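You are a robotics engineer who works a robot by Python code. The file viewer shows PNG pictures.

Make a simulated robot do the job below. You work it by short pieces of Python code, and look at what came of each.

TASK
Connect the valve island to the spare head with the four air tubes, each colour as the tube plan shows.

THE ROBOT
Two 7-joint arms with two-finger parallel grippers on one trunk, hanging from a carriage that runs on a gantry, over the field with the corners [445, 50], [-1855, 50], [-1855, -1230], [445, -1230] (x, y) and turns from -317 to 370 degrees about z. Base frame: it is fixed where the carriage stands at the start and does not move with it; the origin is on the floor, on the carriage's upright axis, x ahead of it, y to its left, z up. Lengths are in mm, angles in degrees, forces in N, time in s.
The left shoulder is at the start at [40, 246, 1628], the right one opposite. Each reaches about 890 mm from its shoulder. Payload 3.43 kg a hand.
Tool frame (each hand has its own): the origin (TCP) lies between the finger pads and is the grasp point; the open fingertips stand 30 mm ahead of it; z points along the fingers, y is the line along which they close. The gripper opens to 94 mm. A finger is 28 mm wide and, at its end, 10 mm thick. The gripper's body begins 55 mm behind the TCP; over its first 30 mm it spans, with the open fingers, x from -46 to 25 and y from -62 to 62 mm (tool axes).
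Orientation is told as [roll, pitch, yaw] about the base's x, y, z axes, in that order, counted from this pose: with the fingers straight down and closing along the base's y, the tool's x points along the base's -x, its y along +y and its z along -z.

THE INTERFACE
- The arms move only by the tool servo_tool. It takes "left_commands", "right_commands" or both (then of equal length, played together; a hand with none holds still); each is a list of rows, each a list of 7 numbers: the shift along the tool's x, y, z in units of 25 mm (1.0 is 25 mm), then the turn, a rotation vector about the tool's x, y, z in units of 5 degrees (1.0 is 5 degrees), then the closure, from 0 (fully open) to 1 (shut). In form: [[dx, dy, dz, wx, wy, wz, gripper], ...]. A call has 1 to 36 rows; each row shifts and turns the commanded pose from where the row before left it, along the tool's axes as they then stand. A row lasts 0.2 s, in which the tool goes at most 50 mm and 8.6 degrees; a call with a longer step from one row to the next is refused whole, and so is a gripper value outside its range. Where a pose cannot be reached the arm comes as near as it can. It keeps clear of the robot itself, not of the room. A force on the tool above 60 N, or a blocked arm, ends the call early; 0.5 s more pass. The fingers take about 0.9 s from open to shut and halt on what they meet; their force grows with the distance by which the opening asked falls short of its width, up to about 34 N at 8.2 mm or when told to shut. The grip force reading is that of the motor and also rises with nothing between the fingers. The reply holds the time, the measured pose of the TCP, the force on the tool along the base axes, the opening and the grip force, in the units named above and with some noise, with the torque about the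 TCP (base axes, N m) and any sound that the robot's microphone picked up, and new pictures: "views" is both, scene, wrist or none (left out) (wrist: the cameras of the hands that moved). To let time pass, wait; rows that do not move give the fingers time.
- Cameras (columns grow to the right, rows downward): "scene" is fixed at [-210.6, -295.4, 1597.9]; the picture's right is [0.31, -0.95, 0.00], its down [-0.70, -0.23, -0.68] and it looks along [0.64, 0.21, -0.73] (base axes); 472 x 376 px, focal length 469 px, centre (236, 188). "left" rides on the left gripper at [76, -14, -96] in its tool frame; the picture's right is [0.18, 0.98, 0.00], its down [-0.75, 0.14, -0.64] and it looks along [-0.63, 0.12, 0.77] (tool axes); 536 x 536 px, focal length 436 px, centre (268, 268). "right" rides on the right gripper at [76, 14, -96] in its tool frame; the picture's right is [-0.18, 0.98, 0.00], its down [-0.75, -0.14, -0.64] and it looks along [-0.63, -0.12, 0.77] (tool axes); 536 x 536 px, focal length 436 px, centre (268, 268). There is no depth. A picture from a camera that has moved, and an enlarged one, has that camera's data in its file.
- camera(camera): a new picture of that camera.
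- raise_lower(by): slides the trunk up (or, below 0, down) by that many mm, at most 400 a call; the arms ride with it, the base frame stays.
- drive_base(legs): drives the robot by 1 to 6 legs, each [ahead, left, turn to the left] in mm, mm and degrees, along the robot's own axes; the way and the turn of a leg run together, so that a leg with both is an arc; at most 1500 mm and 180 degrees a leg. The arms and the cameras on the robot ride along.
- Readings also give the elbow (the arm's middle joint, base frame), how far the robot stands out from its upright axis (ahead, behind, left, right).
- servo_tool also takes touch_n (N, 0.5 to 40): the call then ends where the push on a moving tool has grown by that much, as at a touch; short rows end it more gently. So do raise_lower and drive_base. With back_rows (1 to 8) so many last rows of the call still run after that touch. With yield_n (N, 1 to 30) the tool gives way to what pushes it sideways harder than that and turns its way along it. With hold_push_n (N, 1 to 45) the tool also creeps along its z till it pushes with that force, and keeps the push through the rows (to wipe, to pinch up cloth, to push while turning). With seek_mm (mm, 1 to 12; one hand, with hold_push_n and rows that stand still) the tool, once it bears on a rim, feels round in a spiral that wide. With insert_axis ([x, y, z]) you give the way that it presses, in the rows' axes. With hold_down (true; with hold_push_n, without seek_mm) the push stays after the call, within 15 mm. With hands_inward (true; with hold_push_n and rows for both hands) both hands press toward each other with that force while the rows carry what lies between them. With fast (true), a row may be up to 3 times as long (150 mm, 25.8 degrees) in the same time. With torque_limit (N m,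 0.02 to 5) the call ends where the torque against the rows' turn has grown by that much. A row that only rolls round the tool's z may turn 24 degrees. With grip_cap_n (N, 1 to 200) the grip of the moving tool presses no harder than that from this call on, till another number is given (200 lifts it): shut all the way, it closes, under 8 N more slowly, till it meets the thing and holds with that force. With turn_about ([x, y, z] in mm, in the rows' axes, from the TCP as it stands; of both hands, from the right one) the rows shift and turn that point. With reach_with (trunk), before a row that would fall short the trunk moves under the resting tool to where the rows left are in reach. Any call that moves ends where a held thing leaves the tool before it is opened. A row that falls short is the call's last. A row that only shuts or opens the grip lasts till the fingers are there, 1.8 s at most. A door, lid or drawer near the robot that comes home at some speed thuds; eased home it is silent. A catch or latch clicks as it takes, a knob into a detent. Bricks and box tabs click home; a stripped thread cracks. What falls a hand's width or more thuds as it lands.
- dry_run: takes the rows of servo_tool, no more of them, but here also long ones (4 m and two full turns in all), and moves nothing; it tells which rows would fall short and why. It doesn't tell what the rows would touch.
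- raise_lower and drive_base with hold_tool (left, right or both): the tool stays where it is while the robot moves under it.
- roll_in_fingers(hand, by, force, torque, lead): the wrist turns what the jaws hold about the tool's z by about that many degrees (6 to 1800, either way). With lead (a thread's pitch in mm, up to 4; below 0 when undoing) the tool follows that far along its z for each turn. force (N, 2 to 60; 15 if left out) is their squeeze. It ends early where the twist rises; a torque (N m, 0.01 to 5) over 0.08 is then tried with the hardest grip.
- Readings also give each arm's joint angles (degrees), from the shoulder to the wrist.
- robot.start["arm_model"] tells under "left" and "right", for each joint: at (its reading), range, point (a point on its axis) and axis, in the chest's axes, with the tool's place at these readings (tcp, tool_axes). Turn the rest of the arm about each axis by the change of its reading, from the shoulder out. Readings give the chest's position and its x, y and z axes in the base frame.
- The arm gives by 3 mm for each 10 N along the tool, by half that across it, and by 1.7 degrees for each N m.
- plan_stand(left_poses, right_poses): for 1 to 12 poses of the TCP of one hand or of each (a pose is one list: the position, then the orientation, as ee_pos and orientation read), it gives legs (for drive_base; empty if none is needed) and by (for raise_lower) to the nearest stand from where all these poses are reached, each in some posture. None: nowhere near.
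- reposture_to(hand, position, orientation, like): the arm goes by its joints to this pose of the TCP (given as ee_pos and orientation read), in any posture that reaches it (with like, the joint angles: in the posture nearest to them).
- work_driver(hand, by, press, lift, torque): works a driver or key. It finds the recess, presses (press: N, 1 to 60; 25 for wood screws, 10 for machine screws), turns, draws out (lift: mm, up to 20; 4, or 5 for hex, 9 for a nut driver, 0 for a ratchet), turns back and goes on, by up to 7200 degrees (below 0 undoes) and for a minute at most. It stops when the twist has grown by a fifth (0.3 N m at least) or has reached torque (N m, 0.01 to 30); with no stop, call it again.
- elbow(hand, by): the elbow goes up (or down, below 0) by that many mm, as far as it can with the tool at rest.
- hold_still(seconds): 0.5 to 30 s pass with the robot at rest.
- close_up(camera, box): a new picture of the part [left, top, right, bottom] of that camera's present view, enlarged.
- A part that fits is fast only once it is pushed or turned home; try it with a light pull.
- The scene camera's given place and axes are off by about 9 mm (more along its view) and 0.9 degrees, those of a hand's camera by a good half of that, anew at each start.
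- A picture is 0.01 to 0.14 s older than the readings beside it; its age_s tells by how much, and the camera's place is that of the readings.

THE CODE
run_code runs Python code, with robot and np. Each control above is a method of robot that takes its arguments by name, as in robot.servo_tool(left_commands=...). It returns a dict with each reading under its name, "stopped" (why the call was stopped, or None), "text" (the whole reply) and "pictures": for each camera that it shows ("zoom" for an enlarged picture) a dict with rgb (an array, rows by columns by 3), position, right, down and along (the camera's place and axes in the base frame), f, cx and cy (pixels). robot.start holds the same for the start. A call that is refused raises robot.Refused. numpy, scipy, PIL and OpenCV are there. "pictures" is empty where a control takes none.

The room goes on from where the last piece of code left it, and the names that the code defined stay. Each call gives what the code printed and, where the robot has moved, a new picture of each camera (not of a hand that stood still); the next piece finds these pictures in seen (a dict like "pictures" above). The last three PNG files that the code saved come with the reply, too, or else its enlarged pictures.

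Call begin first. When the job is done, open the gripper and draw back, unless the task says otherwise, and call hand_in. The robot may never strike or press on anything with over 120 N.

Request:
begin()

```text
The code runs in /workdir/runs/start0.
time_s: 0.0
left_ee_pos: [600.8, 148.0, 1246.1]
left_orientation: [0.0, 0.1, 0.0]
left_wrist_force: [-0.4, 0.2, -0.3]
left_wrist_torque: [0.0, 0.0, 0.0]
left_gripper_width: 94.0
left_finger_force: 0.0
left_joint angles: [33.5, -7.0, -3.5, 72.1, -13.7, -106.5, 20.0]
left_elbow: [253.7, 201.1, 1366.1]
right_ee_pos: [581.1, -269.7, 1224.5]
right_orientation: [0.0, 0.1, 0.0]
right_wrist_force: [-0.3, -1.1, -0.1]
right_wrist_torque: [0.03, 0.01, -0.02]
right_gripper_width: 94.0
right_finger_force: 0.0
right_joint angles: [30.8, -3.2, 15.6, 74.9, -37.5, -107.6, 24.3]
right_elbow: [238.8, -237.7, 1350.9]
trunk travel left (down, up): [-781.0, 0.0]
robot x, y, heading: [-1.3, 0.4, -0.1]
stands out: [650.0, 94.0, 310.0, 355.0]
chest position: [0.4, 0.4, 1627.6]
chest axes: [[1.0, 0.0, 0.0], [0.0, 1.0, 0.0], [0.0, 0.0, 1.0]]
at 0 s; pictures: scene, right, left
```

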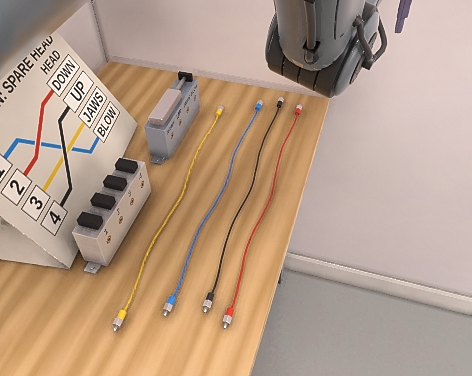

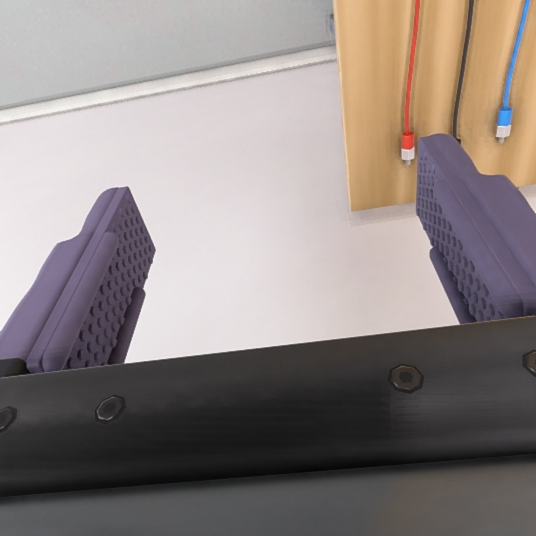

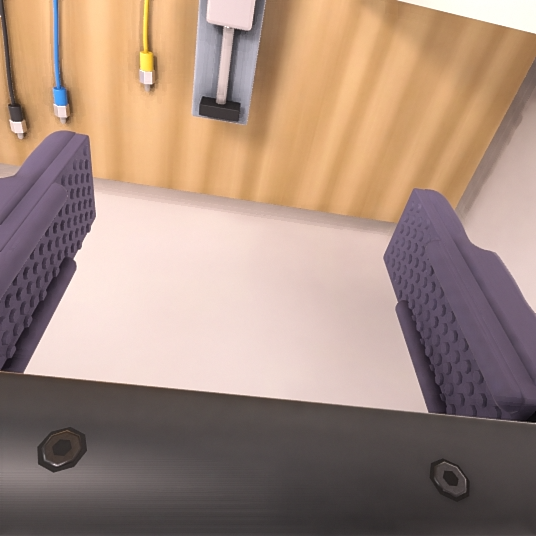

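```python
import numpy as np
from PIL import Image
print(robot.start.keys())
for k,v in robot.start['pictures'].items():
    print(k,{a:(b if a!='rgb' else b.shape) for a,b in v.items()})
print(robot.start['arm_model'])
def save(p,name):
    Image.fromarray(np.asarray(p['rgb']).astype(np.uint8)).save(name)
r=robot.close_up(camera='scene',box=[0,20,160,260]); save(r['pictures']['zoom'],'a.png')
r=robot.close_up(camera='scene',box=[60,150,180,280]); save(r['pictures']['zoom'],'b.png')
r=robot.close_up(camera='scene',box=[130,60,230,170]); save(r['pictures']['zoom'],'c.png')
print({a:(b if a!='rgb' else b.shape) for a,b in r['pictures']['zoom'].items()})
```

```text
dict_keys(['stopped', 'text', 'time_s', 'left_ee_pos', 'left_orientation', 'left_wrist_force', 'left_wrist_torque', 'left_gripper_width', 'left_finger_force', 'left_joint angles', 'left_elbow', 'right_ee_pos', 'right_orientation', 'right_wrist_force', 'right_wrist_torque', 'right_gripper_width', 'right_finger_force', 'right_joint angles', 'right_elbow', 'trunk travel left (down, up)', 'robot x, y, heading', 'stands out', 'chest position', 'chest axes', 'pictures', 'arm_model'])
scene {'position': array([-210.6, -295.4, 1597.9]), 'right': array([ 0.3098, -0.9508,  0.    ]), 'down': array([-0.6987, -0.2277, -0.6783]), 'along': array([ 0.6449,  0.2101, -0.7348]), 'f': 469.4, 'cx': 236.0, 'cy': 188.0, 'age_s': 0.036, 'rgb': (376, 472, 3)}
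right {'position': array([ 505.4, -254.4, 1323. ]), 'right': array([ 1.840e-01,  9.829e-01, -1.000e-04]), 'down': array([ 0.7526, -0.1409,  0.6433]), 'along': array([ 0.6324, -0.1184, -0.7656]), 'f': 436.2, 'cx': 268.0, 'cy': 268.0, 'age_s': 0.053, 'rgb': (536, 536, 3)}
left {'position': array([ 523.8,  133. , 1342.8]), 'right': array([-1.837e-01,  9.830e-01, -6.000e-04]), 'down': array([0.7542, 0.1413, 0.6412]), 'along': array([ 0.6304,  0.1173, -0.7673]), 'f': 436.2, 'cx': 268.0, 'cy': 268.0, 'age_s': 0.036, 'rgb': (536, 536, 3)}
{'left': {'at': [33.5, -7.01, -3.53, 72.14, -13.73, -106.54, 20.01], 'range': [[-66.0, 170.0], [-23.0, 147.0], [-147.0, 147.0], [2.0, 144.0], [-84.0, 84.0], [-115.0, 115.0], [-172.0, 172.0]], 'point': [[40.0, 173.2, 0.0], [40.0, 246.2, 0.0], [95.7, 233.8, -84.1], [251.5, 202.9, -263.0], [530.5, 172.9, -214.7], [600.9, 147.2, -192.4], [600.9, 147.2, -247.4]], 'axis': [[0.0, -1.0, 0.0], [0.8339, 0.0, 0.552], [-0.5479, 0.122, 0.8276], [-0.1185, -0.9907, 0.0676], [-0.2675, 0.0974, 0.9586], [-0.3421, -0.9396, 0.0], [0.0001, 0.0, 1.0]], 'slides': [False, False, False, False, False, False, False], 'tcp': [600.9, 147.2, -382.4], 'tool_axes': [[-1.0, -0.0001, 0.0001], [-0.0001, 1.0, 0.0], [-0.0001, 0.0, -1.0]]}, 'right': {'at': [30.83, -3.24, 15.58, 74.89, -37.48, -107.63, 24.25], 'range': [[-66.0, 170.0], [-23.0, 147.0], [-147.0, 147.0], [2.0, 144.0], [-84.0, 84.0], [-115.0, 115.0], [-172.0, 172.0]], 'point': [[40.0, -173.2, 0.0], [40.0, -246.2, 0.0], [92.0, -240.4, -87.1], [239.5, -235.4, -275.4], [514.0, -300.6, -237.2], [581.9, -270.0, -213.5], [581.9, -270.0, -268.5]], 'axis': [[0.0, -1.0, 0.0], [-0.8587, 0.0, -0.5125], [0.5116, 0.0564, -0.8573], [-0.2027, -0.9617, -0.1843], [0.2762, 0.1244, -0.953], [0.4108, -0.9117, 0.0001], [0.0002, 0.0, -1.0]],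 'slides': [False, False, False, False, False, False, False], 'tcp': [581.9, -270.0, -403.5], 'tool_axes': [[-1.0, 0.0, -0.0002], [0.0, 1.0, 0.0], [0.0002, 0.0, -1.0]]}}
{'position': array([-210.6, -295.4, 1597.9]), 'right': array([ 0.3098, -0.9508,  0.    ]), 'down': array([-0.6987, -0.2277, -0.6783]), 'along': array([ 0.6449,  0.2101, -0.7348]), 'f': 1604.6, 'cx': 427.4, 'cy': 437.5, 'age_s': 0.036, 'rgb': (376, 472, 3)}
at 0 s; pictures: a.png, b.png, c.png
```

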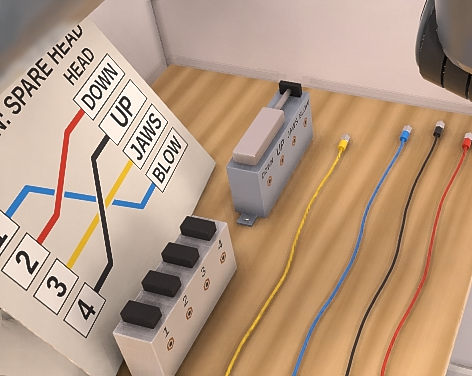

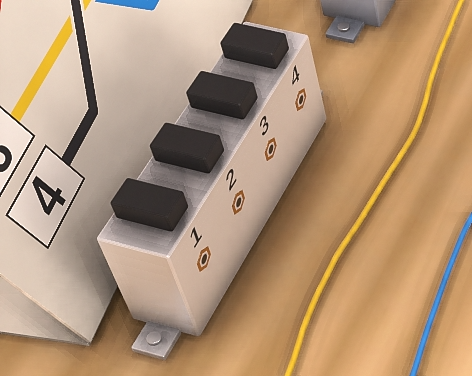

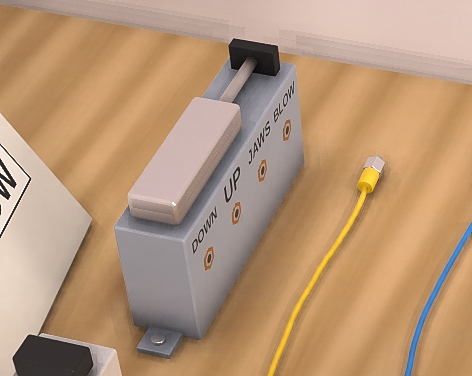

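```python
r=robot.close_up(camera='scene',box=[100,270,250,350]); save(r['pictures']['zoom'],'a.png')
r=robot.close_up(camera='scene',box=[200,80,320,140]); save(r['pictures']['zoom'],'b.png')
r=robot.close_up(camera='left',box=[0,0,180,180]); save(r['pictures']['zoom'],'c.png')
```

```text
at 0 s; pictures: a.png, b.png, c.png
```

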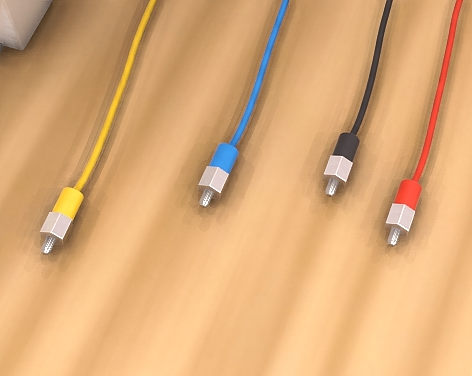

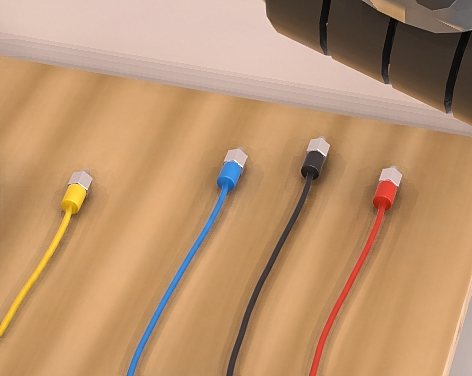

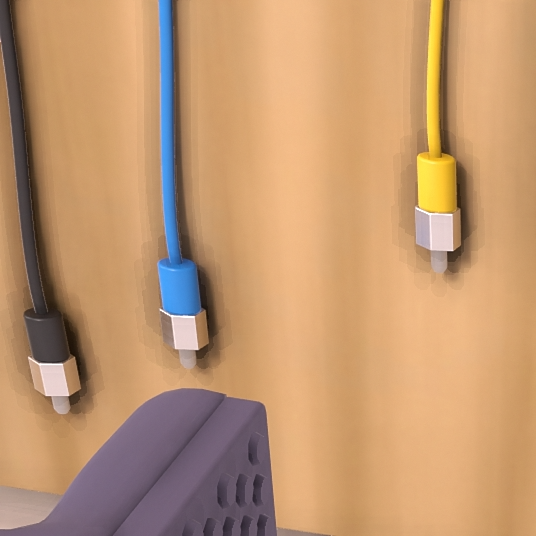

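```python
r=robot.close_up(camera='scene',box=[100,295,150,335]); save(r['pictures']['zoom'],'a.png')
r=robot.close_up(camera='scene',box=[95,195,155,245]); save(r['pictures']['zoom'],'b.png')
r=robot.close_up(camera='right',box=[380,120,440,180]); save(r['pictures']['zoom'],'c.png')
```

```text
at 0 s; pictures: a.png, b.png, c.png
```

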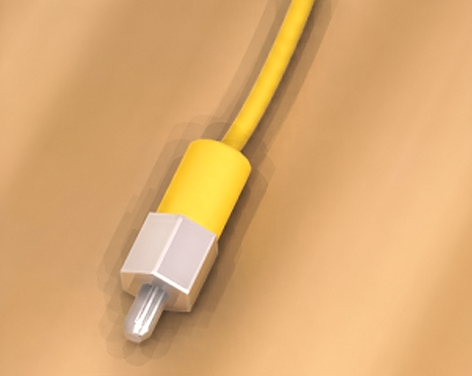

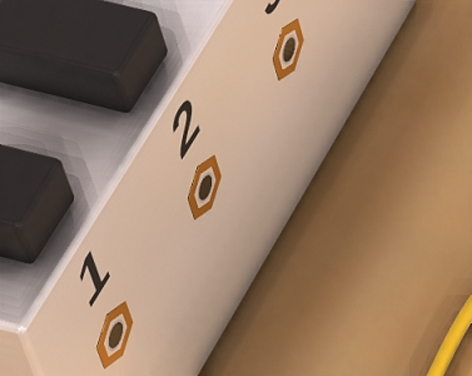

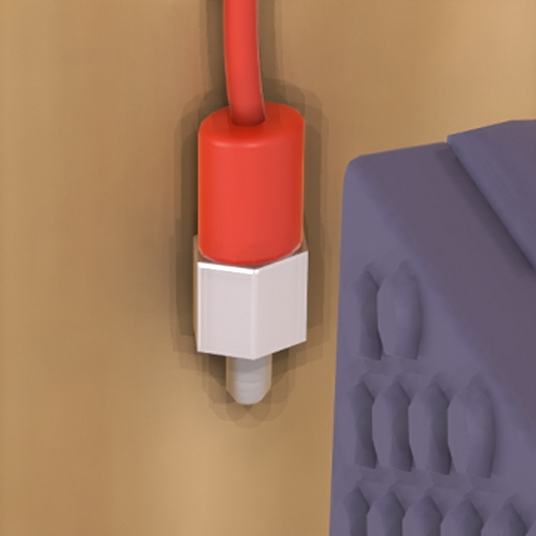

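```python
from scipy.spatial.transform import Rotation as Rot
def ray(p,u,v):
    d=p['along']+p['right']*(u-p['cx'])/p['f']+p['down']*(v-p['cy'])/p['f']
    return np.array(p['position'],float),d/np.linalg.norm(d)
def tri(obs):
    A=np.zeros((3,3));b=np.zeros(3);R=[]
    for p,u,v in obs:
        o,d=ray(p,u,v);M=np.eye(3)-np.outer(d,d);A+=M;b+=M@o;R.append((o,M))
    x=np.linalg.solve(A,b)
    return x,[round(float(np.linalg.norm(M@(x-o))),2) for o,M in R]
def onplane(p,u,v,ax,val):
    o,d=ray(p,u,v);t=(val-o[ax])/d[ax];return o+t*d
def proj(p,x):
    d=np.array(x)-p['position'];z=d@p['along']
    return np.array([p['cx']+p['f']*(d@p['right'])/z,p['cy']+p['f']*(d@p['down'])/z])
np.set_printoptions(precision=1,suppress=True)
P0=robot.start['pictures']
S,L,R_=P0['scene'],P0['left'],P0['right']
print('red',tri([(S,299,107),(R_,408,153)]))
print('blue',tri([(S,259.5,102),(R_,503,130),(L,62,111)]))
print('blue',tri([(R_,503,130),(L,62,111)]))
print('yellow',tri([(S,220.5,107.5),(L,147,77)]))
print('black',tri([(S,281,100),(L,18,127)]))
```

```text
red (array([ 743.4, -146.3,  869.4]), [5.38, 5.38])
blue (array([730.1, -50.2, 876. ]), [5.73, 5.58, 3.14])
blue (array([727.8, -49. , 886.2]), [0.01, 0.01])
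yellow (array([682.4,  35.4, 866.9]), [1.28, 1.28])
black (array([ 760. , -103. ,  869.2]), [3.41, 3.41])
at 0 s; pictures: none, as the robot has not moved
```

```python
for n,(u,v) in dict(y0=(118,324),b0=(168,308),k0=(208,305),r0=(227,320),isl_fr_bot_near=(108,262),isl_fr_bot_far=(148,194),head_near=(170,158),head_far=(199,108),tab1=(329,97),tab2=(250,375),tab3=(110,62),plan1=(68,267),plan2=(136,124)).items():
    print(n,onplane(S,u,v,2,865))
```

```text
y0 [ 76.3   6.1 865. ]
b0 [129.5 -61.7 865. ]
k0 [ 156.1 -125.1  865. ]
r0 [ 139.8 -165.3  865. ]
isl_fr_bot_near [181.5  82.  865. ]
isl_fr_bot_far [359.1  84.6 865. ]
head_near [474.1  84.4 865. ]
head_far [664.8  87.9 865. ]
tab1 [ 811.9 -215.4  865. ]
tab2 [  63.4 -229.   865. ]
tab3 [782.9 402.6 865. ]
plan1 [148.9 146.7 865. ]
plan2 [558.6 210.9 865. ]
at 0 s; pictures: none, as the robot has not moved
```

```python
R0=np.diag([-1.,1.,-1.])
def Rm(o): return Rot.from_euler('xyz',o,degrees=True).as_matrix()@R0
def eul(R): return Rot.from_matrix(R@R0.T).as_euler('xyz',degrees=True)
ST=dict(robot.start)
GR={'left':0.,'right':0.}
def upd(r):
    for k,v in r.items():
        if k not in('pictures',): ST[k]=v
    return r
def pose(h): return np.array(ST[h+'_ee_pos'],float),Rm(ST[h+'_orientation'])
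def mkrows(p0,Ra,p1,Rb,g,step=30,astep=6,n=None):
    rv=Rot.from_matrix(Ra.T@Rb).as_rotvec()
    d=np.array(p1,float)-p0
    if n is None: n=max(1,int(np.ceil(max(np.linalg.norm(d)/step,np.degrees(np.linalg.norm(rv))/astep))))
    rows=[];Rc=Ra.copy();dR=Rot.from_rotvec(rv/n).as_matrix()
    for i in range(n):
        s=Rc.T@d/n/25
        rows.append([*map(float,s),*map(float,np.degrees(rv/n)/5),float(g)])
        Rc=Rc@dR
    return rows
def show(h=None):
    for hh in ([h] if h else ['left','right']):
        print(hh,ST[hh+'_ee_pos'],ST[hh+'_orientation'],'F',ST[hh+'_wrist_force'],'w',ST[hh+'_gripper_width'],ST[hh+'_finger_force'],'J',ST[hh+'_joint angles'],'el',ST[hh+'_elbow'])
    if ST.get('stopped'): print('STOPPED',ST['stopped'])
def dry(h,p,o,n=None):
    p0,Ra=pose(h);Rb=Rm(o) if np.ndim(o)==1 else o
    rows=mkrows(p0,Ra,p,Rb,GR[h],step=50,astep=10,n=n)
    return robot.dry_run(**{h+'_commands':rows})['text']
def move(h,p=None,o=None,g=None,step=30,astep=6,views='none',**kw):
    p0,Ra=pose(h)
    if p is None:p=p0
    Rb=Ra if o is None else (Rm(o) if np.ndim(o)==1 else o)
    if g is not None: GR[h]=g
    rows=mkrows(p0,Ra,p,Rb,GR[h],step,astep)
    while rows:
        r=upd(robot.servo_tool(**{h+'_commands':rows[:36]},views=views,**kw));rows=rows[36:]
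        if r['stopped']: print('STOPPED',r['stopped']);break
    return r
r=upd(robot.drive_base(legs=[[0,-600,0],[0,0,90]]))
print(r['text'])
```

```text
time_s: 7.3
left_ee_pos: [-148.9, 0.1, 1246.7]
left_orientation: [0.0, -0.1, 90.2]
left_wrist_force: [-0.1, -0.4, -0.3]
left_wrist_torque: [0.04, 0.0, 0.0]
left_gripper_width: 94.0
left_finger_force: 0.1
left_joint angles: [33.5, -7.0, -3.5, 72.1, -13.7, -106.5, 20.0]
left_elbow: [-203.5, -348.2, 1365.0]
right_ee_pos: [267.1, -16.8, 1223.5]
right_orientation: [0.0, 0.0, 90.2]
right_wrist_force: [0.2, 0.4, -0.4]
right_wrist_torque: [0.01, 0.01, -0.04]
right_gripper_width: 94.0
right_finger_force: 0.0
right_joint angles: [30.8, -3.2, 15.6, 74.9, -37.5, -107.6, 24.3]
right_elbow: [233.2, -361.9, 1351.8]
trunk travel left (down, up): [-781.0, 0.0]
robot x, y, heading: [-1.7, -596.1, 90.2]
stands out: [650.0, 94.0, 310.0, 355.0]
chest position: [-0.8, -599.4, 1627.6]
chest axes: [[-0.003, 1.0, 0.0], [-1.0, -0.003, -0.0001], [-0.0001, 0.0, 1.0]]
at 7 s; pictures: scene, right, left
```

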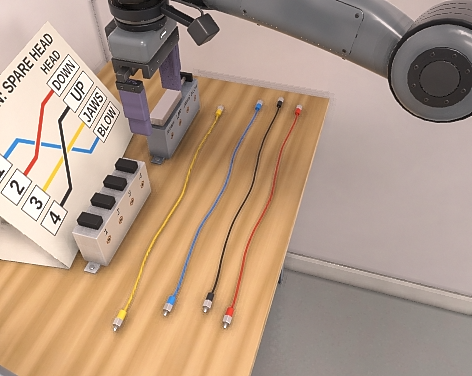

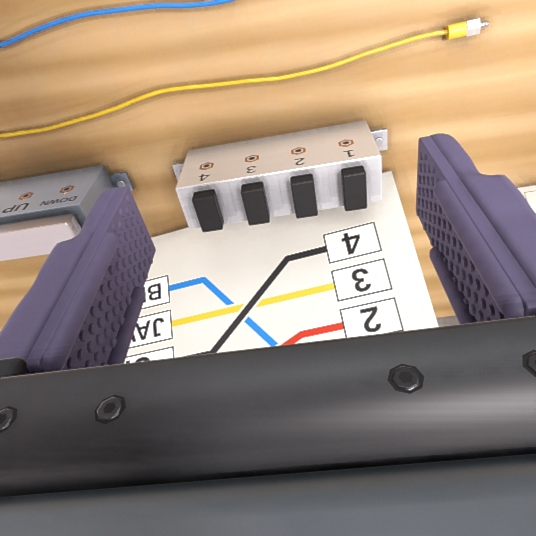

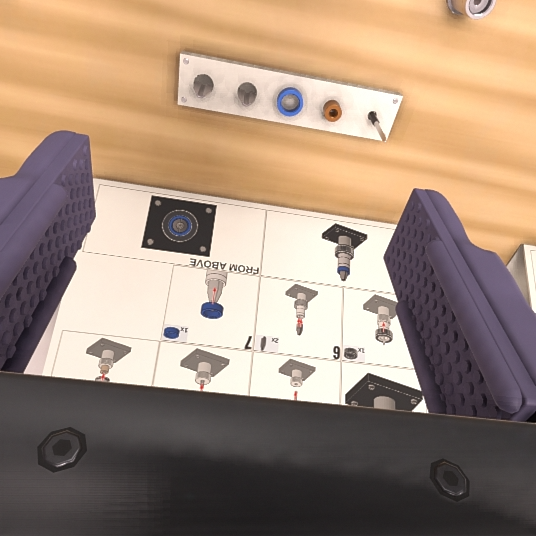

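```python
P1=dict(seen)
tgt=[350,-60,1250]
Rt=Rot.from_euler('x',35,degrees=True).as_matrix()@Rm([0,0,90])
print(dry('right',tgt,Rt))
r=move('right',tgt,Rt);show('right')
r=robot.camera(camera='right');P2=r['pictures']['right']
Image.fromarray(P2['rgb'][::-1,::-1]).resize((1072,1072),Image.LANCZOS).save('a.png')
```

```text
every row is in reach
right [350.4, -59.9, 1251.1] [0.0, -34.8, 90.1] F [-0.3, 0.4, -0.2] w 94.0 0.0 J [9.9, -4.2, 28.9, 106.0, -45.9, -78.5, 17.4] el [234.0, -474.2, 1297.3]
at 9 s; pictures: scene, right, a.png
```

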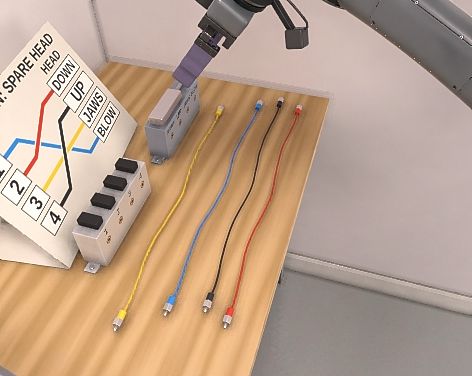

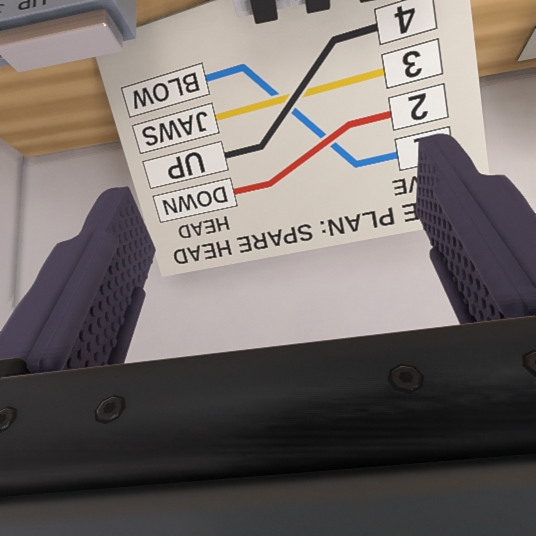

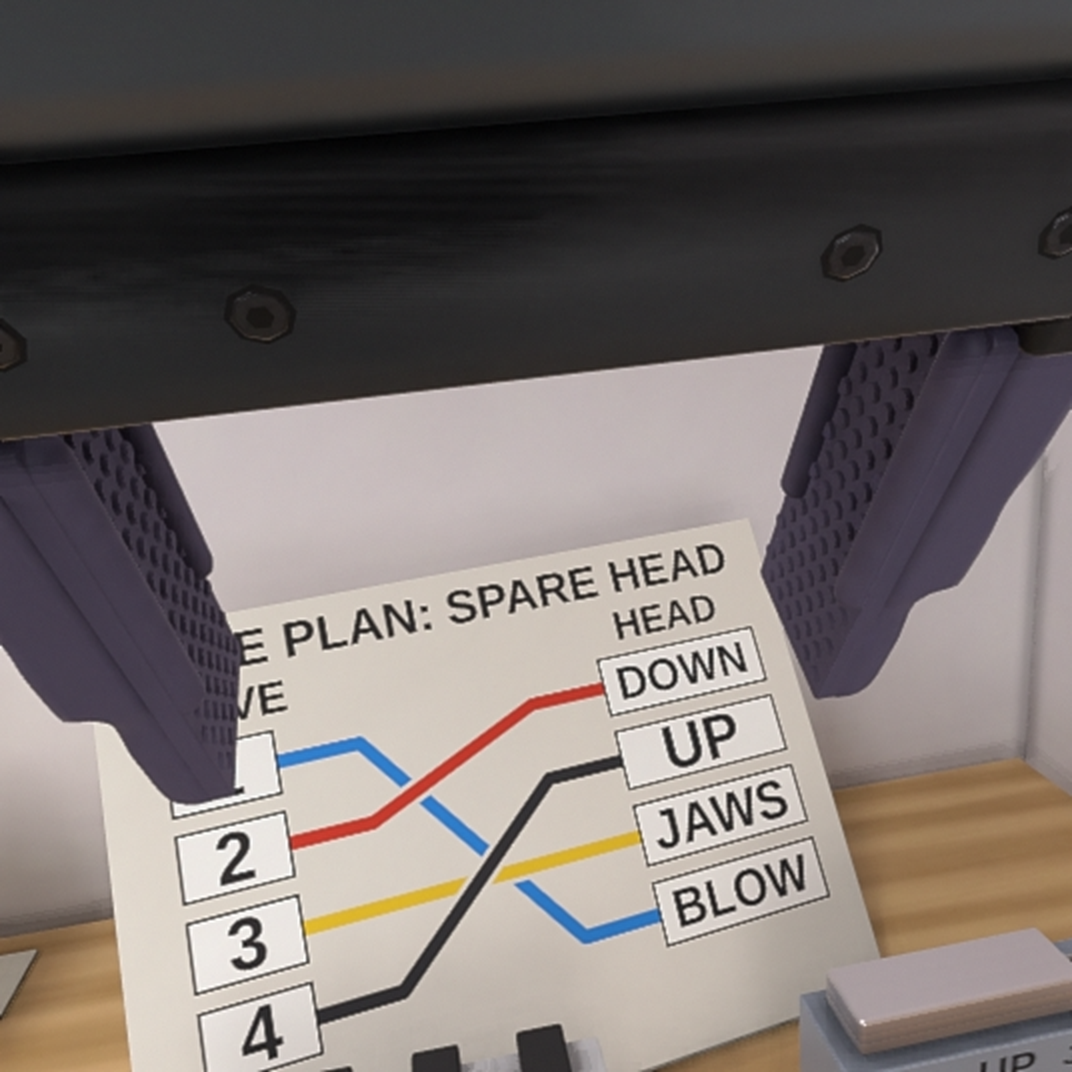

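```python
print(dry('right',[220,-170,1200],[0,0,90]))
print(dry('left',[-200,-170,1200],[0,0,90]))
move('right',[220,-170,1200],[0,0,90]);move('left',[-200,-170,1200],[0,0,90]);show()
r=robot.plan_stand(left_poses=[[85,6,895,0,0,180],[150,-165,895,0,0,180],[210,55,940,0,0,90],[330,55,940,0,0,90]],right_poses=[[735,-146,895,0,0,0],[675,35,895,0,0,0],[500,55,940,0,0,90],[640,55,940,0,0,90]])
print(r['text'])
```

```text
every row is in reach
left hand would fall short: row 2, 3, 4 (row 2: the arm would meet the robot's body; short by 10.0 mm and 0.0 degrees; another posture of the arm reaches the last pose; with reach_with the robot looks for a place from which the rows are in reach)
left [-175.9, -82.1, 1222.2] [0.0, -0.2, 90.2] F [0.7, 0.1, -0.6] w 94.0 0.2 J [19.9, -12.5, 8.8, 89.6, -40.3, -113.0, 33.7] el [-181.4, -419.3, 1327.3]
right [218.2, -170.6, 1196.9] [-0.1, -0.2, 89.9] F [-0.1, 0.2, 0.6] w 94.0 0.0 J [60.4, 43.5, -79.3, 101.1, -83.8, -23.0, 144.8] el [453.5, -323.5, 1501.0]
legs: [[225.0, -300.0, 0.0]]
by: -200.0
at 15 s; pictures: scene, right, left
```

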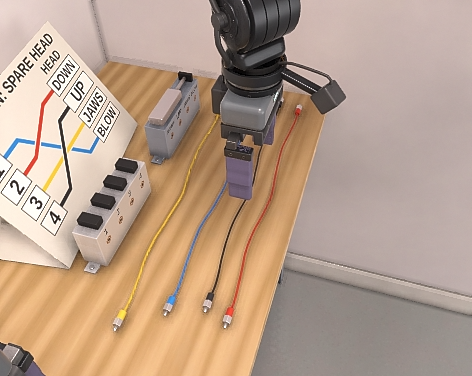

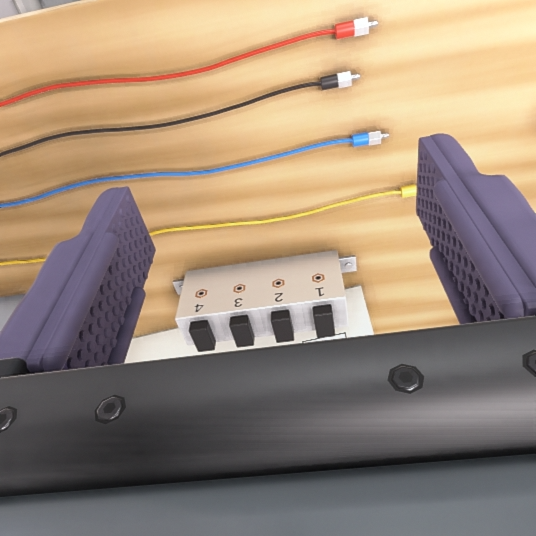

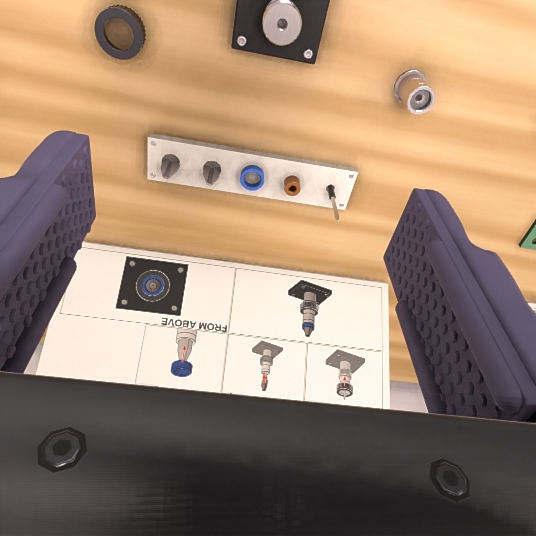

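```python
from scipy.optimize import least_squares
AM=robot.start['arm_model']
def fk(h,q,chest=None,axes=None,pts=False):
    m=AM[h];R=np.eye(3);t=np.zeros(3);P=[]
    for i in range(7):
        p=np.array(m['point'][i]);a=np.array(m['axis'][i]);a=a/np.linalg.norm(a)
        P.append(R@p+t)
        Ri=Rot.from_rotvec(a*np.radians(q[i]-m['at'][i])).as_matrix()
        t=R@(p-Ri@p)+t;R=R@Ri
    tcp=R@np.array(m['tcp'])+t;Rt=R@np.array(m['tool_axes']).T
    c=np.array(ST['chest position'] if chest is None else chest);A=np.array(ST['chest axes']).T if axes is None else axes
    if pts: return c+A@tcp,A@Rt,[c+A@p for p in P]
    return c+A@tcp,A@Rt
for h in('left','right'):
    p,R,P=fk(h,ST[h+'_joint angles'],pts=True);print(p,eul(R),P[3])
def ik(h,p,R,chest,head,q0,w=0.02):
    A=Rot.from_euler('z',head,degrees=True).as_matrix();rg=np.array(AM[h]['range'])
    def f(q):
        a,b=fk(h,q,chest,A)
        return np.r_[a-p,np.degrees(Rot.from_matrix(b@R.T).as_rotvec())*5,w*(q-q0)]
    s=least_squares(f,np.clip(q0,rg[:,0]+1,rg[:,1]-1),bounds=(rg[:,0],rg[:,1]))
    a,b,P=fk(h,s.x,chest,A,True)
    return s.x,np.linalg.norm(s.fun[:6]),P[3]
qn=np.array([20,15,0,70,0,-80,0.])
for chest,head in (([300,-450,1450],90),([250,-400,1480],75),([300,-400,1500],90)):
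    print(chest,head)
    for h,pp in (('left',[[85,6,895,0,0,180],[150,-165,895,0,0,180],[210,55,940,0,0,90],[330,55,940,0,0,90]]),('right',[[735,-146,895,0,0,0],[675,35,895,0,0,0],[500,55,940,0,0,90],[640,55,940,0,0,90]])):
        for x in pp:
            q,e,el=ik(h,np.array(x[:3]),Rm(x[3:]),chest,head,qn);print(h,x,q,round(e,1),el)
```

```text
[-174.5  -82.2 1222.9] [-0.  -0.1 90.1] [-178.4 -419.2 1326.4]
[ 220.2 -170.6 1198.5] [-0.2 -0.3 89.7] [ 455.9 -324.2 1501.1]
[300, -450, 1450] 90
left [85, 6, 895, 0, 0, 180] [  8.1  -2.3 -11.9  81.1  50.4 -89.3  51.7] 0.0 [  73.9 -331.8 1119.5]
left [150, -165, 895, 0, 0, 180] [-14.3   9.8 -34.3 107.1  56.7 -89.8  68.8] 0.0 [  13.7 -468.2 1117.2]
left [210, 55, 940, 0, 0, 90] [ 16.1  -5.3 -19.3  77.3   6.7 -94.2  13.3] 0.0 [  95.1 -288.4 1134.9]
left [330, 55, 940, 0, 0, 90] [ 23.2 -14.  -29.5  63.   11.7 -89.9  20.7] 0.0 [ 150.9 -257.2 1161.9]
right [735, -146, 895, 0, 0, 0] [ -9.   -4.   26.9 100.6  34.2 -91.   28.6] 0.0 [ 536.8 -435.4 1110.8]
right [675, 35, 895, 0, 0, 0] [ 15.3   1.3  11.6  72.5  38.7 -87.1  39.7] 0.0 [ 560.  -291.  1131.6]
right [500, 55, 940, 0, 0, 90] [ 12.6  -1.1  -6.1  82.9   2.3 -95.5   3.9] 0.0 [ 536.  -305.6 1126.3]
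right [640, 55, 940, 0, 0, 90] [ 13.7   2.6  12.   81.2  -3.7 -95.2  -8.6] 0.0 [ 568.1 -300.1 1128.7]
[250, -400, 1480] 75
left [85, 6, 895, 0, 0, 180] [ -7.5  -5.3  -2.6  93.9  59.1 -83.4  48. ] 0.0 [  51.  -319.  1141.6]
left [150, -165, 895, 0, 0, 180] [-32.1 -23.   -9.3 109.3  65.7 -63.1  37.6] 0.0 [ 119.1 -466.7 1201. ]
left [210, 55, 940, 0, 0, 90] [  1.3   0.3 -16.   91.8  12.5 -93.1  18.5] 0.0 [  38.9 -262.8 1141.9]
left [330, 55, 940, 0, 0, 90] [ 11.9  -6.4 -28.5  77.1  17.6 -90.6  26.5] 0.0 [  98.  -218.5 1157.8]
right [735, -146, 895, 0, 0, 0] [ -1.6  -2.8  21.6  88.8  28.5 -85.8  24.9] 0.0 [ 498.3 -404.7 1140.4]
right [675, 35, 895, 0, 0, 0] [ 22.1  -3.3   7.7  58.8  31.7 -78.7  37.8] 0.0 [ 524.  -270.5 1178. ]
right [500, 55, 940, 0, 0, 90] [ 14.7  -3.8 -14.   74.8  -1.9 -90.    1.4] 0.0 [ 499.2 -306.1 1161.3]
right [640, 55, 940, 0, 0, 90] [ 19.2   1.1   2.4  69.3  -8.6 -88.5  -9. ] 0.0 [ 542.  -290.9 1170.4]
[300, -400, 1500] 90
left [85, 6, 895, 0, 0, 180] [  1.2  -9.2  -4.   80.9  51.7 -78.4  43.1] 0.0 [ 110.2 -321.7 1166.6]
left [150, -165, 895, 0, 0, 180] [-25.9 -18.7 -11.  101.9  62.5 -65.6  31.9] 0.0 [ 168.  -471.9 1199.6]
left [210, 55, 940, 0, 0, 90] [  8.3  -3.5 -21.6  79.6   8.  -88.6  13.8] 0.0 [  86.1 -282.7 1170.2]
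left [330, 55, 940, 0, 0, 90] [ 15.7 -12.  -33.1  65.6  13.9 -85.1  21.1] 0.0 [ 141.1 -246.2 1191.5]
right [735, -146, 895, 0, 0, 0] [ -9.3 -12.9  38.4  97.6  28.2 -81.2  22.1] 0.0 [ 489.7 -389.8 1165.8]
right [675, 35, 895, 0, 0, 0] [  9.4  -3.3  18.5  73.7  36.3 -79.7  36.4] 0.0 [ 536.4 -275.2 1170.6]
right [500, 55, 940, 0, 0, 90] [  4.3  -0.5  -6.7  85.2   2.3 -89.5   4.4] 0.0 [ 539.3 -303.6 1164.5]
right [640, 55, 940, 0, 0, 90] [  5.6   1.4  13.6  83.5  -5.5 -89.2  -8.2] 0.0 [ 561.9 -296.8 1166. ]
at 15 s; pictures: none, as the robot has not moved
```

```python
q,e,el=ik('right',np.array([240,-70,1200]),Rm([0,0,90]),ST['chest position'],90.2,qn);print(q,e,el)
r=upd(robot.reposture_to(hand='right',position=[240,-70,1200],orientation=[0,0,90],like=list(map(float,q))));show('right')
r=upd(robot.drive_base(legs=[[0,-290,0]]));print(r['robot x, y, heading'],r['stopped'])
r=upd(robot.raise_lower(by=-140));print(r['text'])
```

```text
[  18.1    0.2   -1.1   88.7    1.9 -106.8   -0.6] 0.0035873982184726886 [ 245.8 -424.7 1315.6]
Traceback (most recent call last):
  File "code10", line 3, in <module>
    r=upd(robot.reposture_to(hand='right',position=[240,-70,1200],orientation=[0,0,90],like=list(map(float,q))));show('right')
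          ~~~~~~~~~~~~~~~~~~^^^^^^^^^^^^^^^^^^^^^^^^^^^^^^^^^^^^^^^^^^^^^^^^^^^^^^^^^^^^^^^^^^^^^^^^^^^^^^^^^^^
Refused: it found no way there; nothing moved
at 15 s; pictures: scene
```

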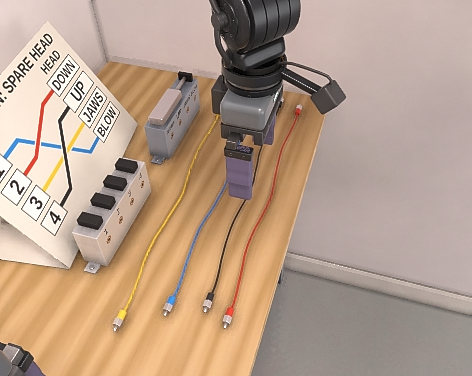

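```python
move('right',[240,-80,1130],[0,0,90]);show('right')
r=upd(robot.elbow(hand='right',by=-250));show('right')
```

```text
right [241.1, -79.7, 1132.6] [0.2, 0.2, 89.8] F [-0.5, -0.3, 0.2] w 94.0 0.2 J [66.6, 33.7, -93.0, 71.6, -68.4, -13.0, 126.3] el [403.7, -285.7, 1507.6]
right [240.5, -78.9, 1132.3] [0.1, 0.3, 89.9] F [1.3, -0.1, -1.3] w 94.0 0.0 J [47.4, 29.8, -55.2, 66.2, -82.6, -36.3, 112.9] el [389.0, -320.2, 1432.4]
at 18 s; pictures: scene, right
```

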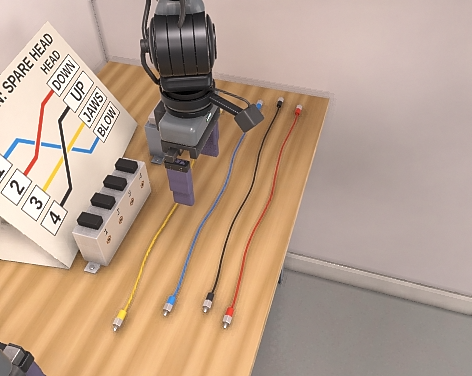

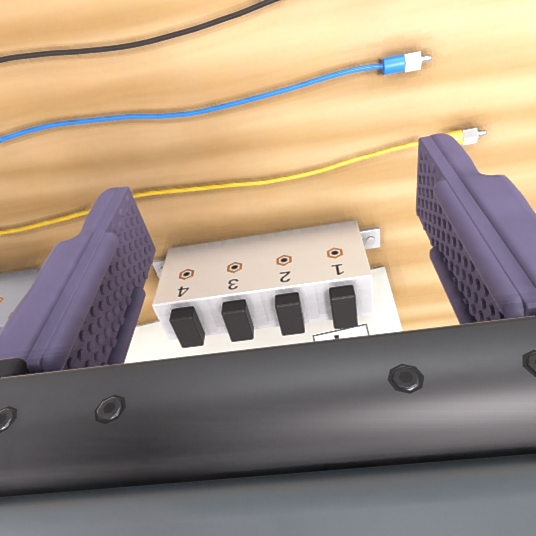

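```python
for tp in ([240,-60,1130],[240,-30,1150],[300,-40,1150]):
    q,e,el=ik('right',np.array(tp),Rm([0,0,90]),ST['chest position'],90.2,qn);print(q,e,el)
    try:
        r=upd(robot.reposture_to(hand='right',position=tp,orientation=[0,0,90],like=list(map(float,q))));show('right');break
    except robot.Refused as ex: print(ex)
```

```text
[ 18.3  -0.1  -0.3  77.2   0.4 -95.5   0.1] 0.002084998314105139 [ 242.9 -422.4 1316.8]
right [239.8, -60.0, 1128.9] [0.1, -0.1, 90.2] F [0.4, 0.3, 0.9] w 94.0 0.0 J [18.7, -0.5, 3.0, 76.8, -14.2, -95.4, 11.4] el [244.1, -423.3, 1315.7]
at 21 s; pictures: scene, right
```

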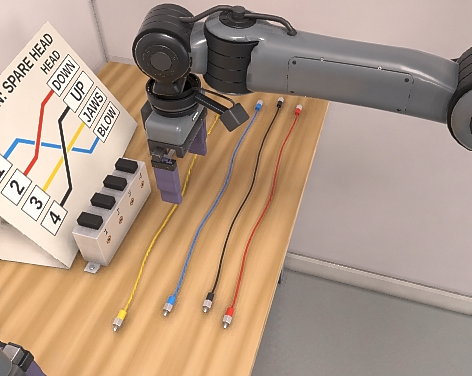

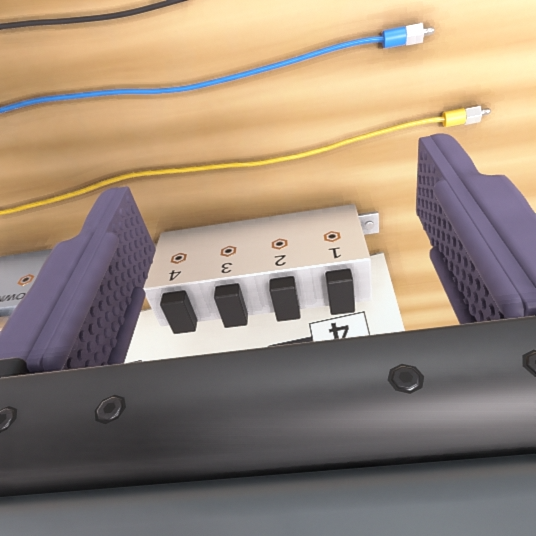

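```python
r=upd(robot.drive_base(legs=[[0,-290,0]]));print(r['robot x, y, heading'],r['stopped'])
move('left',[ST['left_ee_pos'][0]-20,-80,1150],[0,0,90])
r=upd(robot.raise_lower(by=-70))
r=upd(robot.drive_base(legs=[[100,0,0]],hold_tool='both'));print(r['text'])
```

```text
[285.5, -596.7, 90.2] None
time_s: 28.2
left_ee_pos: [91.3, -80.5, 1079.4]
left_orientation: [0.0, 0.0, 89.8]
left_wrist_force: [0.2, 0.4, -0.1]
left_wrist_torque: [0.01, -0.04, 0.01]
left_gripper_width: 94.0
left_finger_force: 0.0
left_joint angles: [1.1, -10.8, 8.7, 102.0, -44.1, -105.7, 33.8]
left_elbow: [96.8, -423.4, 1224.5]
right_ee_pos: [526.9, -57.5, 1060.5]
right_orientation: [0.0, -0.2, 90.5]
right_wrist_force: [-1.1, 0.3, 0.0]
right_wrist_torque: [-0.01, -0.01, -0.01]
right_gripper_width: 94.0
right_finger_force: 0.1
right_joint angles: [1.5, -2.8, 5.2, 98.4, -17.1, -100.0, 11.7]
right_elbow: [520.2, -414.4, 1219.1]
trunk travel left (down, up): [-710.0, 71.0]
robot x, y, heading: [288.2, -499.1, 90.5]
stands out: [485.0, 94.0, 313.0, 306.0]
chest position: [285.6, -498.2, 1558.5]
chest axes: [[-0.0061, 1.0, 0.0001], [-1.0, -0.0061, 0.0], [0.0, -0.0001, 1.0]]
at 28 s; pictures: scene, right, left
```

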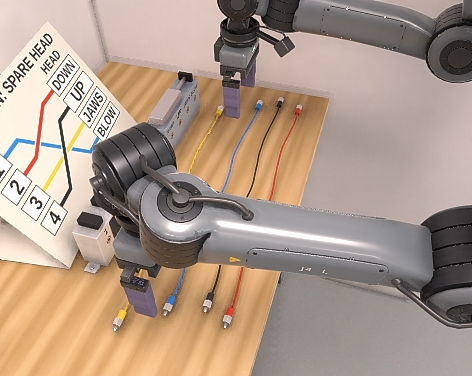

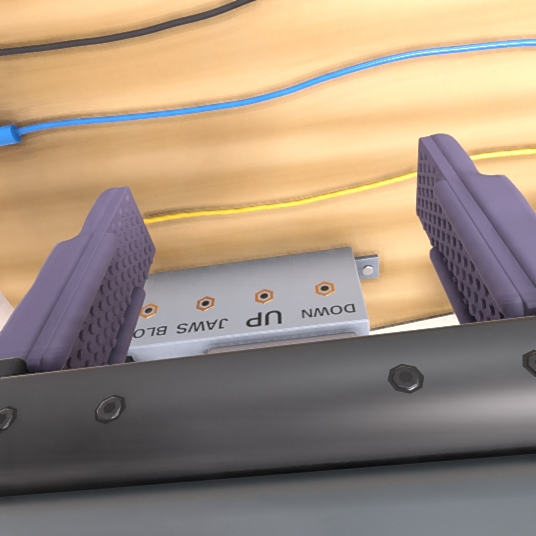

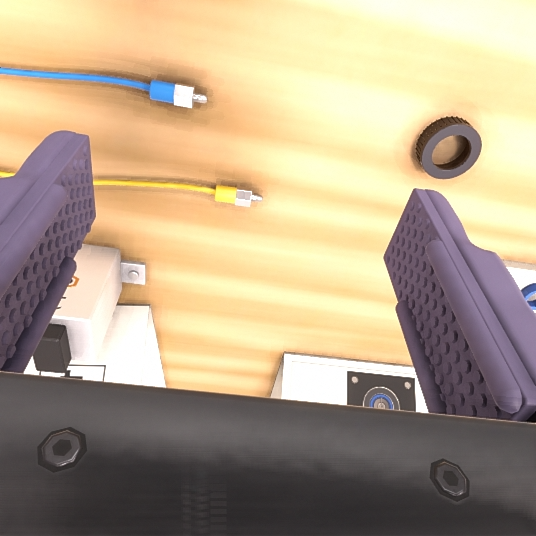

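```python
r=upd(robot.raise_lower(by=-50));show()
move('left',[250,-30,1010],[0,0,90]);move('right',[560,-30,1010],[0,0,90]);show()
np.set_printoptions(precision=2,suppress=True)
for i in range(6):
    r=robot.camera(camera='right');p=r['pictures']['right']
    print(r.get('right_ee_pos'),r.get('right_orientation'),p['position'],p['along']*100,r.get('time_s'),r.get('right_joint angles'))
print(r['text'])
```

```text
left [91.4, -80.3, 1030.0] [0.0, 0.0, 89.8] F [0.3, 1.0, -0.5] w 94.0 0.0 J [1.1, -10.6, 8.6, 101.6, -44.2, -105.3, 34.1] el [96.9, -422.0, 1178.4]
right [526.6, -57.5, 1009.9] [0.0, -0.1, 90.5] F [-0.2, 0.7, 0.6] w 94.0 0.1 J [1.5, -2.7, 5.0, 98.1, -16.7, -99.7, 11.6] el [520.5, -415.3, 1172.0]
left [248.0, -29.3, 1010.1] [-0.1, 0.0, 90.0] F [-0.7, 0.1, 0.1] w 94.0 0.0 J [14.3, -8.6, -16.8, 79.6, -34.3, -97.0, 52.0] el [99.3, -348.5, 1191.7]
right [561.6, -29.8, 1011.3] [0.1, -0.1, 90.0] F [0.0, 0.2, -0.2] w 94.0 0.0 J [6.6, -1.7, 9.4, 92.5, -16.9, -99.1, 8.0] el [526.2, -383.6, 1174.1]
None None [ 546.6 -105.9 1107.6] [ 11.79  63.22 -76.58] None None
None None [ 546.6 -105.9 1107.6] [ 11.79  63.22 -76.58] None None
None None [ 546.6 -105.9 1107.6] [ 11.79  63.22 -76.58] None None
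None None [ 546.6 -105.9 1107.6] [ 11.79  63.22 -76.58] None None
None None [ 546.6 -105.9 1107.6] [ 11.79  63.22 -76.58] None None
None None [ 546.6 -105.9 1107.6] [ 11.79  63.22 -76.58] None None
taken
at 32 s; pictures: scene, right, left
```

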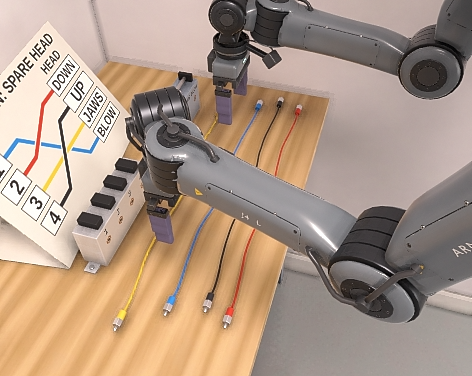

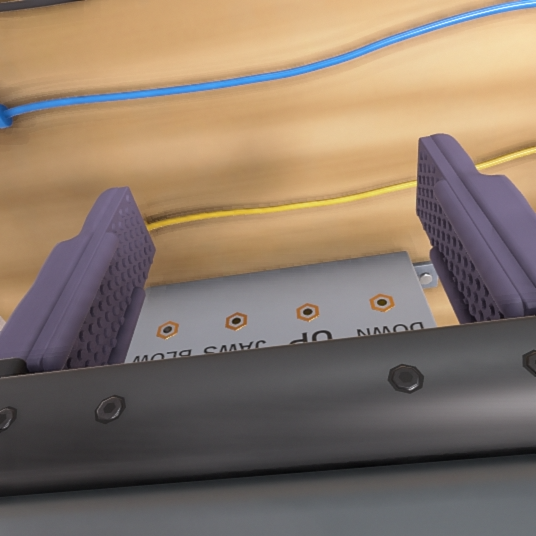

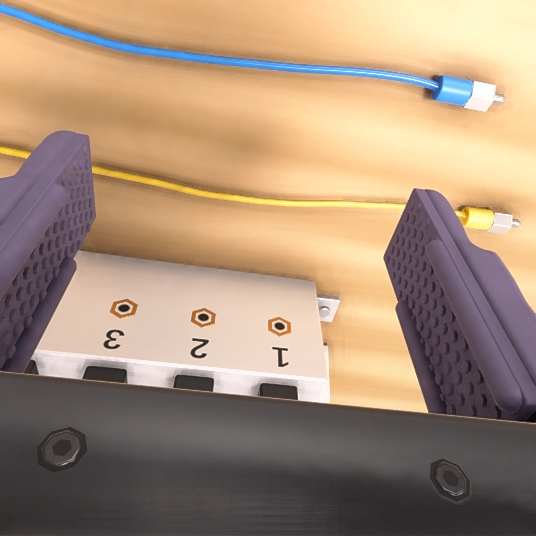

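```python
for i in range(5):
    r=upd(robot.hold_still(seconds=0.5));p=robot.camera(camera='right')['pictures']['right']
    print(r.get('right_ee_pos'),r.get('right_orientation'),p['position'],p['along']*100,r.get('right_joint angles'),r['chest position'])
pr=seen['right'];pl=seen['left']
for uv in((382,302),(307,312),(236,321),(168,330)): print(onplane(pr,*uv,1,85))
for uv in((279,326),(203,317),(123,308)): print(onplane(pl,*uv,1,85))
print(tri([(pl,279,326),(P1['right'],346,143)]))
```

```text
[562.0, -29.7, 1011.3] [0.0, -0.2, 90.0] [ 546.8 -106.  1107.4] [ 11.9   63.32 -76.48] [6.5, -1.6, 9.4, 92.5, -16.9, -99.0, 8.1] [286.2, -498.3, 1508.6]
[562.1, -29.8, 1011.3] [0.0, -0.2, 90.0] [ 546.9 -106.  1107.4] [ 11.91  63.32 -76.48] [6.5, -1.6, 9.3, 92.6, -16.9, -99.0, 8.1] [286.2, -498.3, 1508.6]
[562.0, -29.8, 1011.3] [0.0, -0.2, 90.0] [ 546.8 -106.  1107.4] [ 11.91  63.31 -76.48] [6.5, -1.6, 9.3, 92.5, -16.9, -99.0, 8.1] [286.2, -498.3, 1508.6]
[562.0, -29.7, 1011.3] [0.0, -0.2, 90.0] [ 546.8 -106.  1107.5] [ 11.91  63.32 -76.48] [6.5, -1.6, 9.3, 92.5, -16.9, -99.0, 8.1] [286.2, -498.3, 1508.6]
[562.0, -29.7, 1011.3] [0.0, -0.2, 90.0] [ 546.8 -106.  1107.4] [ 11.91  63.32 -76.48] [6.5, -1.6, 9.3, 92.5, -16.9, -99.0, 8.1] [286.2, -498.3, 1508.6]
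[513.65  85.   923.01]
[558.34  85.   923.02]
[602.39  85.   922.64]
[646.27  85.   922.59]
[220.94  85.   926.89]
[266.76  85.   927.42]
[312.81  85.   928.32]
(array([214.1 , 100.24, 911.99]), [3.43, 3.43])
at 34 s; pictures: scene
```

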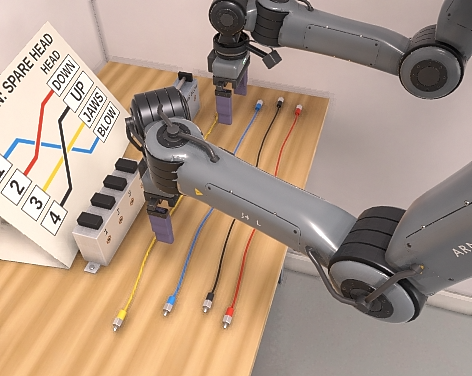

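```python
import cv2
def camrel(h):
    p=robot.start['pictures'][h];t=np.array(robot.start[h+'_ee_pos']);R=Rm(robot.start[h+'_orientation'])
    return R.T@(p['position']-t),R.T@np.c_[p['right'],p['down'],p['along']]
def nomcam(h):
    s=1 if h=='left' else -1
    a=np.array([-0.6304,0.1173*s,0.7673]);r=np.array([0.1837*s,0.983,0.]);a/=np.linalg.norm(a);r-=a*(a@r);r/=np.linalg.norm(r)
    return np.array([76.,-14.*s,-96.]),np.c_[r,np.cross(a,r),a]
for h in('left','right'): print(camrel(h),nomcam(h))
def ori(yaw,tilt=0,roll=0):
    return Rot.from_euler('z',yaw,degrees=True).as_matrix()@Rot.from_euler('y',-tilt,degrees=True).as_matrix()@Rot.from_euler('x',roll,degrees=True).as_matrix()@R0
def lookpose(h,target,R,d,uv=(268,240)):
    t,C=nomcam(h);v=np.array([(uv[0]-268)/436.2,(uv[1]-268)/436.2,1]);v/=np.linalg.norm(v)
    return np.array(target)-d*(R@C@v)-R@t
VIEWS=[(90,0,0,290,(268,290)),(90,15,0,260,(268,200)),(90,30,0,250,(268,150)),(65,10,0,290,(268,240)),(115,10,0,290,(268,240)),(90,10,15,300,(268,240)),(90,10,-15,300,(268,240)),(90,0,0,340,(268,130)),(90,25,0,330,(268,280)),(55,20,10,300,(268,200)),(125,20,-10,300,(268,200))]
for h,tg in(('left',[285,88,922]),('right',[580,88,922])):
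    for yaw,ti,ro,d,uv in VIEWS:
        R=ori(yaw,ti,ro);p=lookpose(h,tg,R,d,uv)
        q,e,el=ik(h,p,R,ST['chest position'],90.4,np.array(ST[h+'_joint angles']))
        print(h,p.round(),q.round(),round(e,1),el.round())
```

```text
(array([ 77.17, -15.  , -96.57]), array([[ 0.18, -0.75, -0.63],
       [ 0.98,  0.14,  0.12],
       [ 0.  , -0.64,  0.77]])) (array([ 76., -14., -96.]), array([[ 0.18, -0.75, -0.63],
       [ 0.98,  0.14,  0.12],
       [ 0.  , -0.64,  0.77]]))
(array([ 75.87,  15.3 , -98.37]), array([[-0.18, -0.75, -0.63],
       [ 0.98, -0.14, -0.12],
       [-0.  , -0.64,  0.76]])) (array([ 76.,  14., -96.]), array([[-0.18, -0.75, -0.63],
       [ 0.98, -0.14, -0.12],
       [-0.  , -0.64,  0.77]]))
left [ 307.  -30. 1039.] [  18.  -13.  -22.   77.  -32. -100.   56.] 0.0 [ 127. -333. 1205.]
left [ 295.    1. 1030.] [ 20.  -1. -36.  81. -26. -86.  61.] 0.0 [  66. -320. 1200.]
left [ 290.   -1. 1022.] [ 25.  12. -59.  88.  -7. -75.  66.] 0.0 [  -5. -304. 1210.]
left [ 252.  -24. 1042.] [ 12.  -7. -16.  88. -47. -93.  38.] 0.0 [  90. -359. 1188.]
left [ 349.   -9. 1042.] [ 24. -10. -40.  72. -15. -93.  80.] 0.0 [ 117. -301. 1218.]
left [ 341.  -32. 1039.] [  27.   -9.  -46.   71.  -26. -101.   71.] 0.0 [ 115. -291. 1223.]
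left [ 265.  -34. 1049.] [  5. -14.  -7.  94. -40. -89.  46.] 0.0 [ 124. -398. 1185.]
left [ 295.   37. 1141.] [  29.  -19.  -12.   75.  -30. -111.   48.] 0.0 [ 156. -278. 1246.]
left [ 311. -102. 1000.] [ 21.  14. -67.  96. -10. -81.  78.] 0.0 [ -18. -331. 1199.]
left [ 248.  -38. 1043.] [ 14.  11. -37.  98. -40. -81.  45.] 0.0 [  -5. -356. 1188.]
left [ 346.  -24. 1047.] [ 24.   0. -55.  84.  -5. -87.  92.] 0.0 [  62. -306. 1206.]
right [ 558.  -30. 1039.] [   7.   -3.   10.   97.  -17. -104.    7.] 0.0 [ 520. -384. 1176.]
right [ 570.    1. 1030.] [  4.  -1.  10.  98. -17. -87.   8.] 0.0 [ 532. -403. 1173.]
right [ 575.   -1. 1022.] [ -5.   1.   9. 103. -14. -68.   6.] 0.0 [ 540. -454. 1168.]
right [ 516.   -9. 1042.] [  5.   4.  -7.  99.  -3. -95.  35.] 0.0 [ 554. -393. 1175.]
right [ 613.  -24. 1042.] [  9.  -8.  28.  98. -31. -97. -22.] 0.0 [ 497. -378. 1179.]
right [ 600.  -34. 1049.] [  13.  -18.   39.  100.  -20. -101.  -19.] 0.0 [ 447. -361. 1193.]
right [ 524.  -32. 1039.] [  5.  15. -18. 102. -13. -97.  32.] 0.0 [ 610. -397. 1183.]
right [ 570.   37. 1141.] [  22.    1.    5.   93.   -1. -115.   -4.] 0.5 [ 542. -302. 1206.]
right [ 554. -102. 1000.] [-20.   1.   6. 114. -12. -69.   8.] 0.0 [ 540. -543. 1180.]
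right [ 519.  -24. 1047.] [ -4.   7.  -9. 108.   7. -82.  37.] 0.0 [ 567. -448. 1170.]
right [ 617.  -38. 1043.] [  1. -10.  32. 106. -46. -82. -20.] 0.0 [ 492. -422. 1173.]
at 34 s; pictures: none, as the robot has not moved
```

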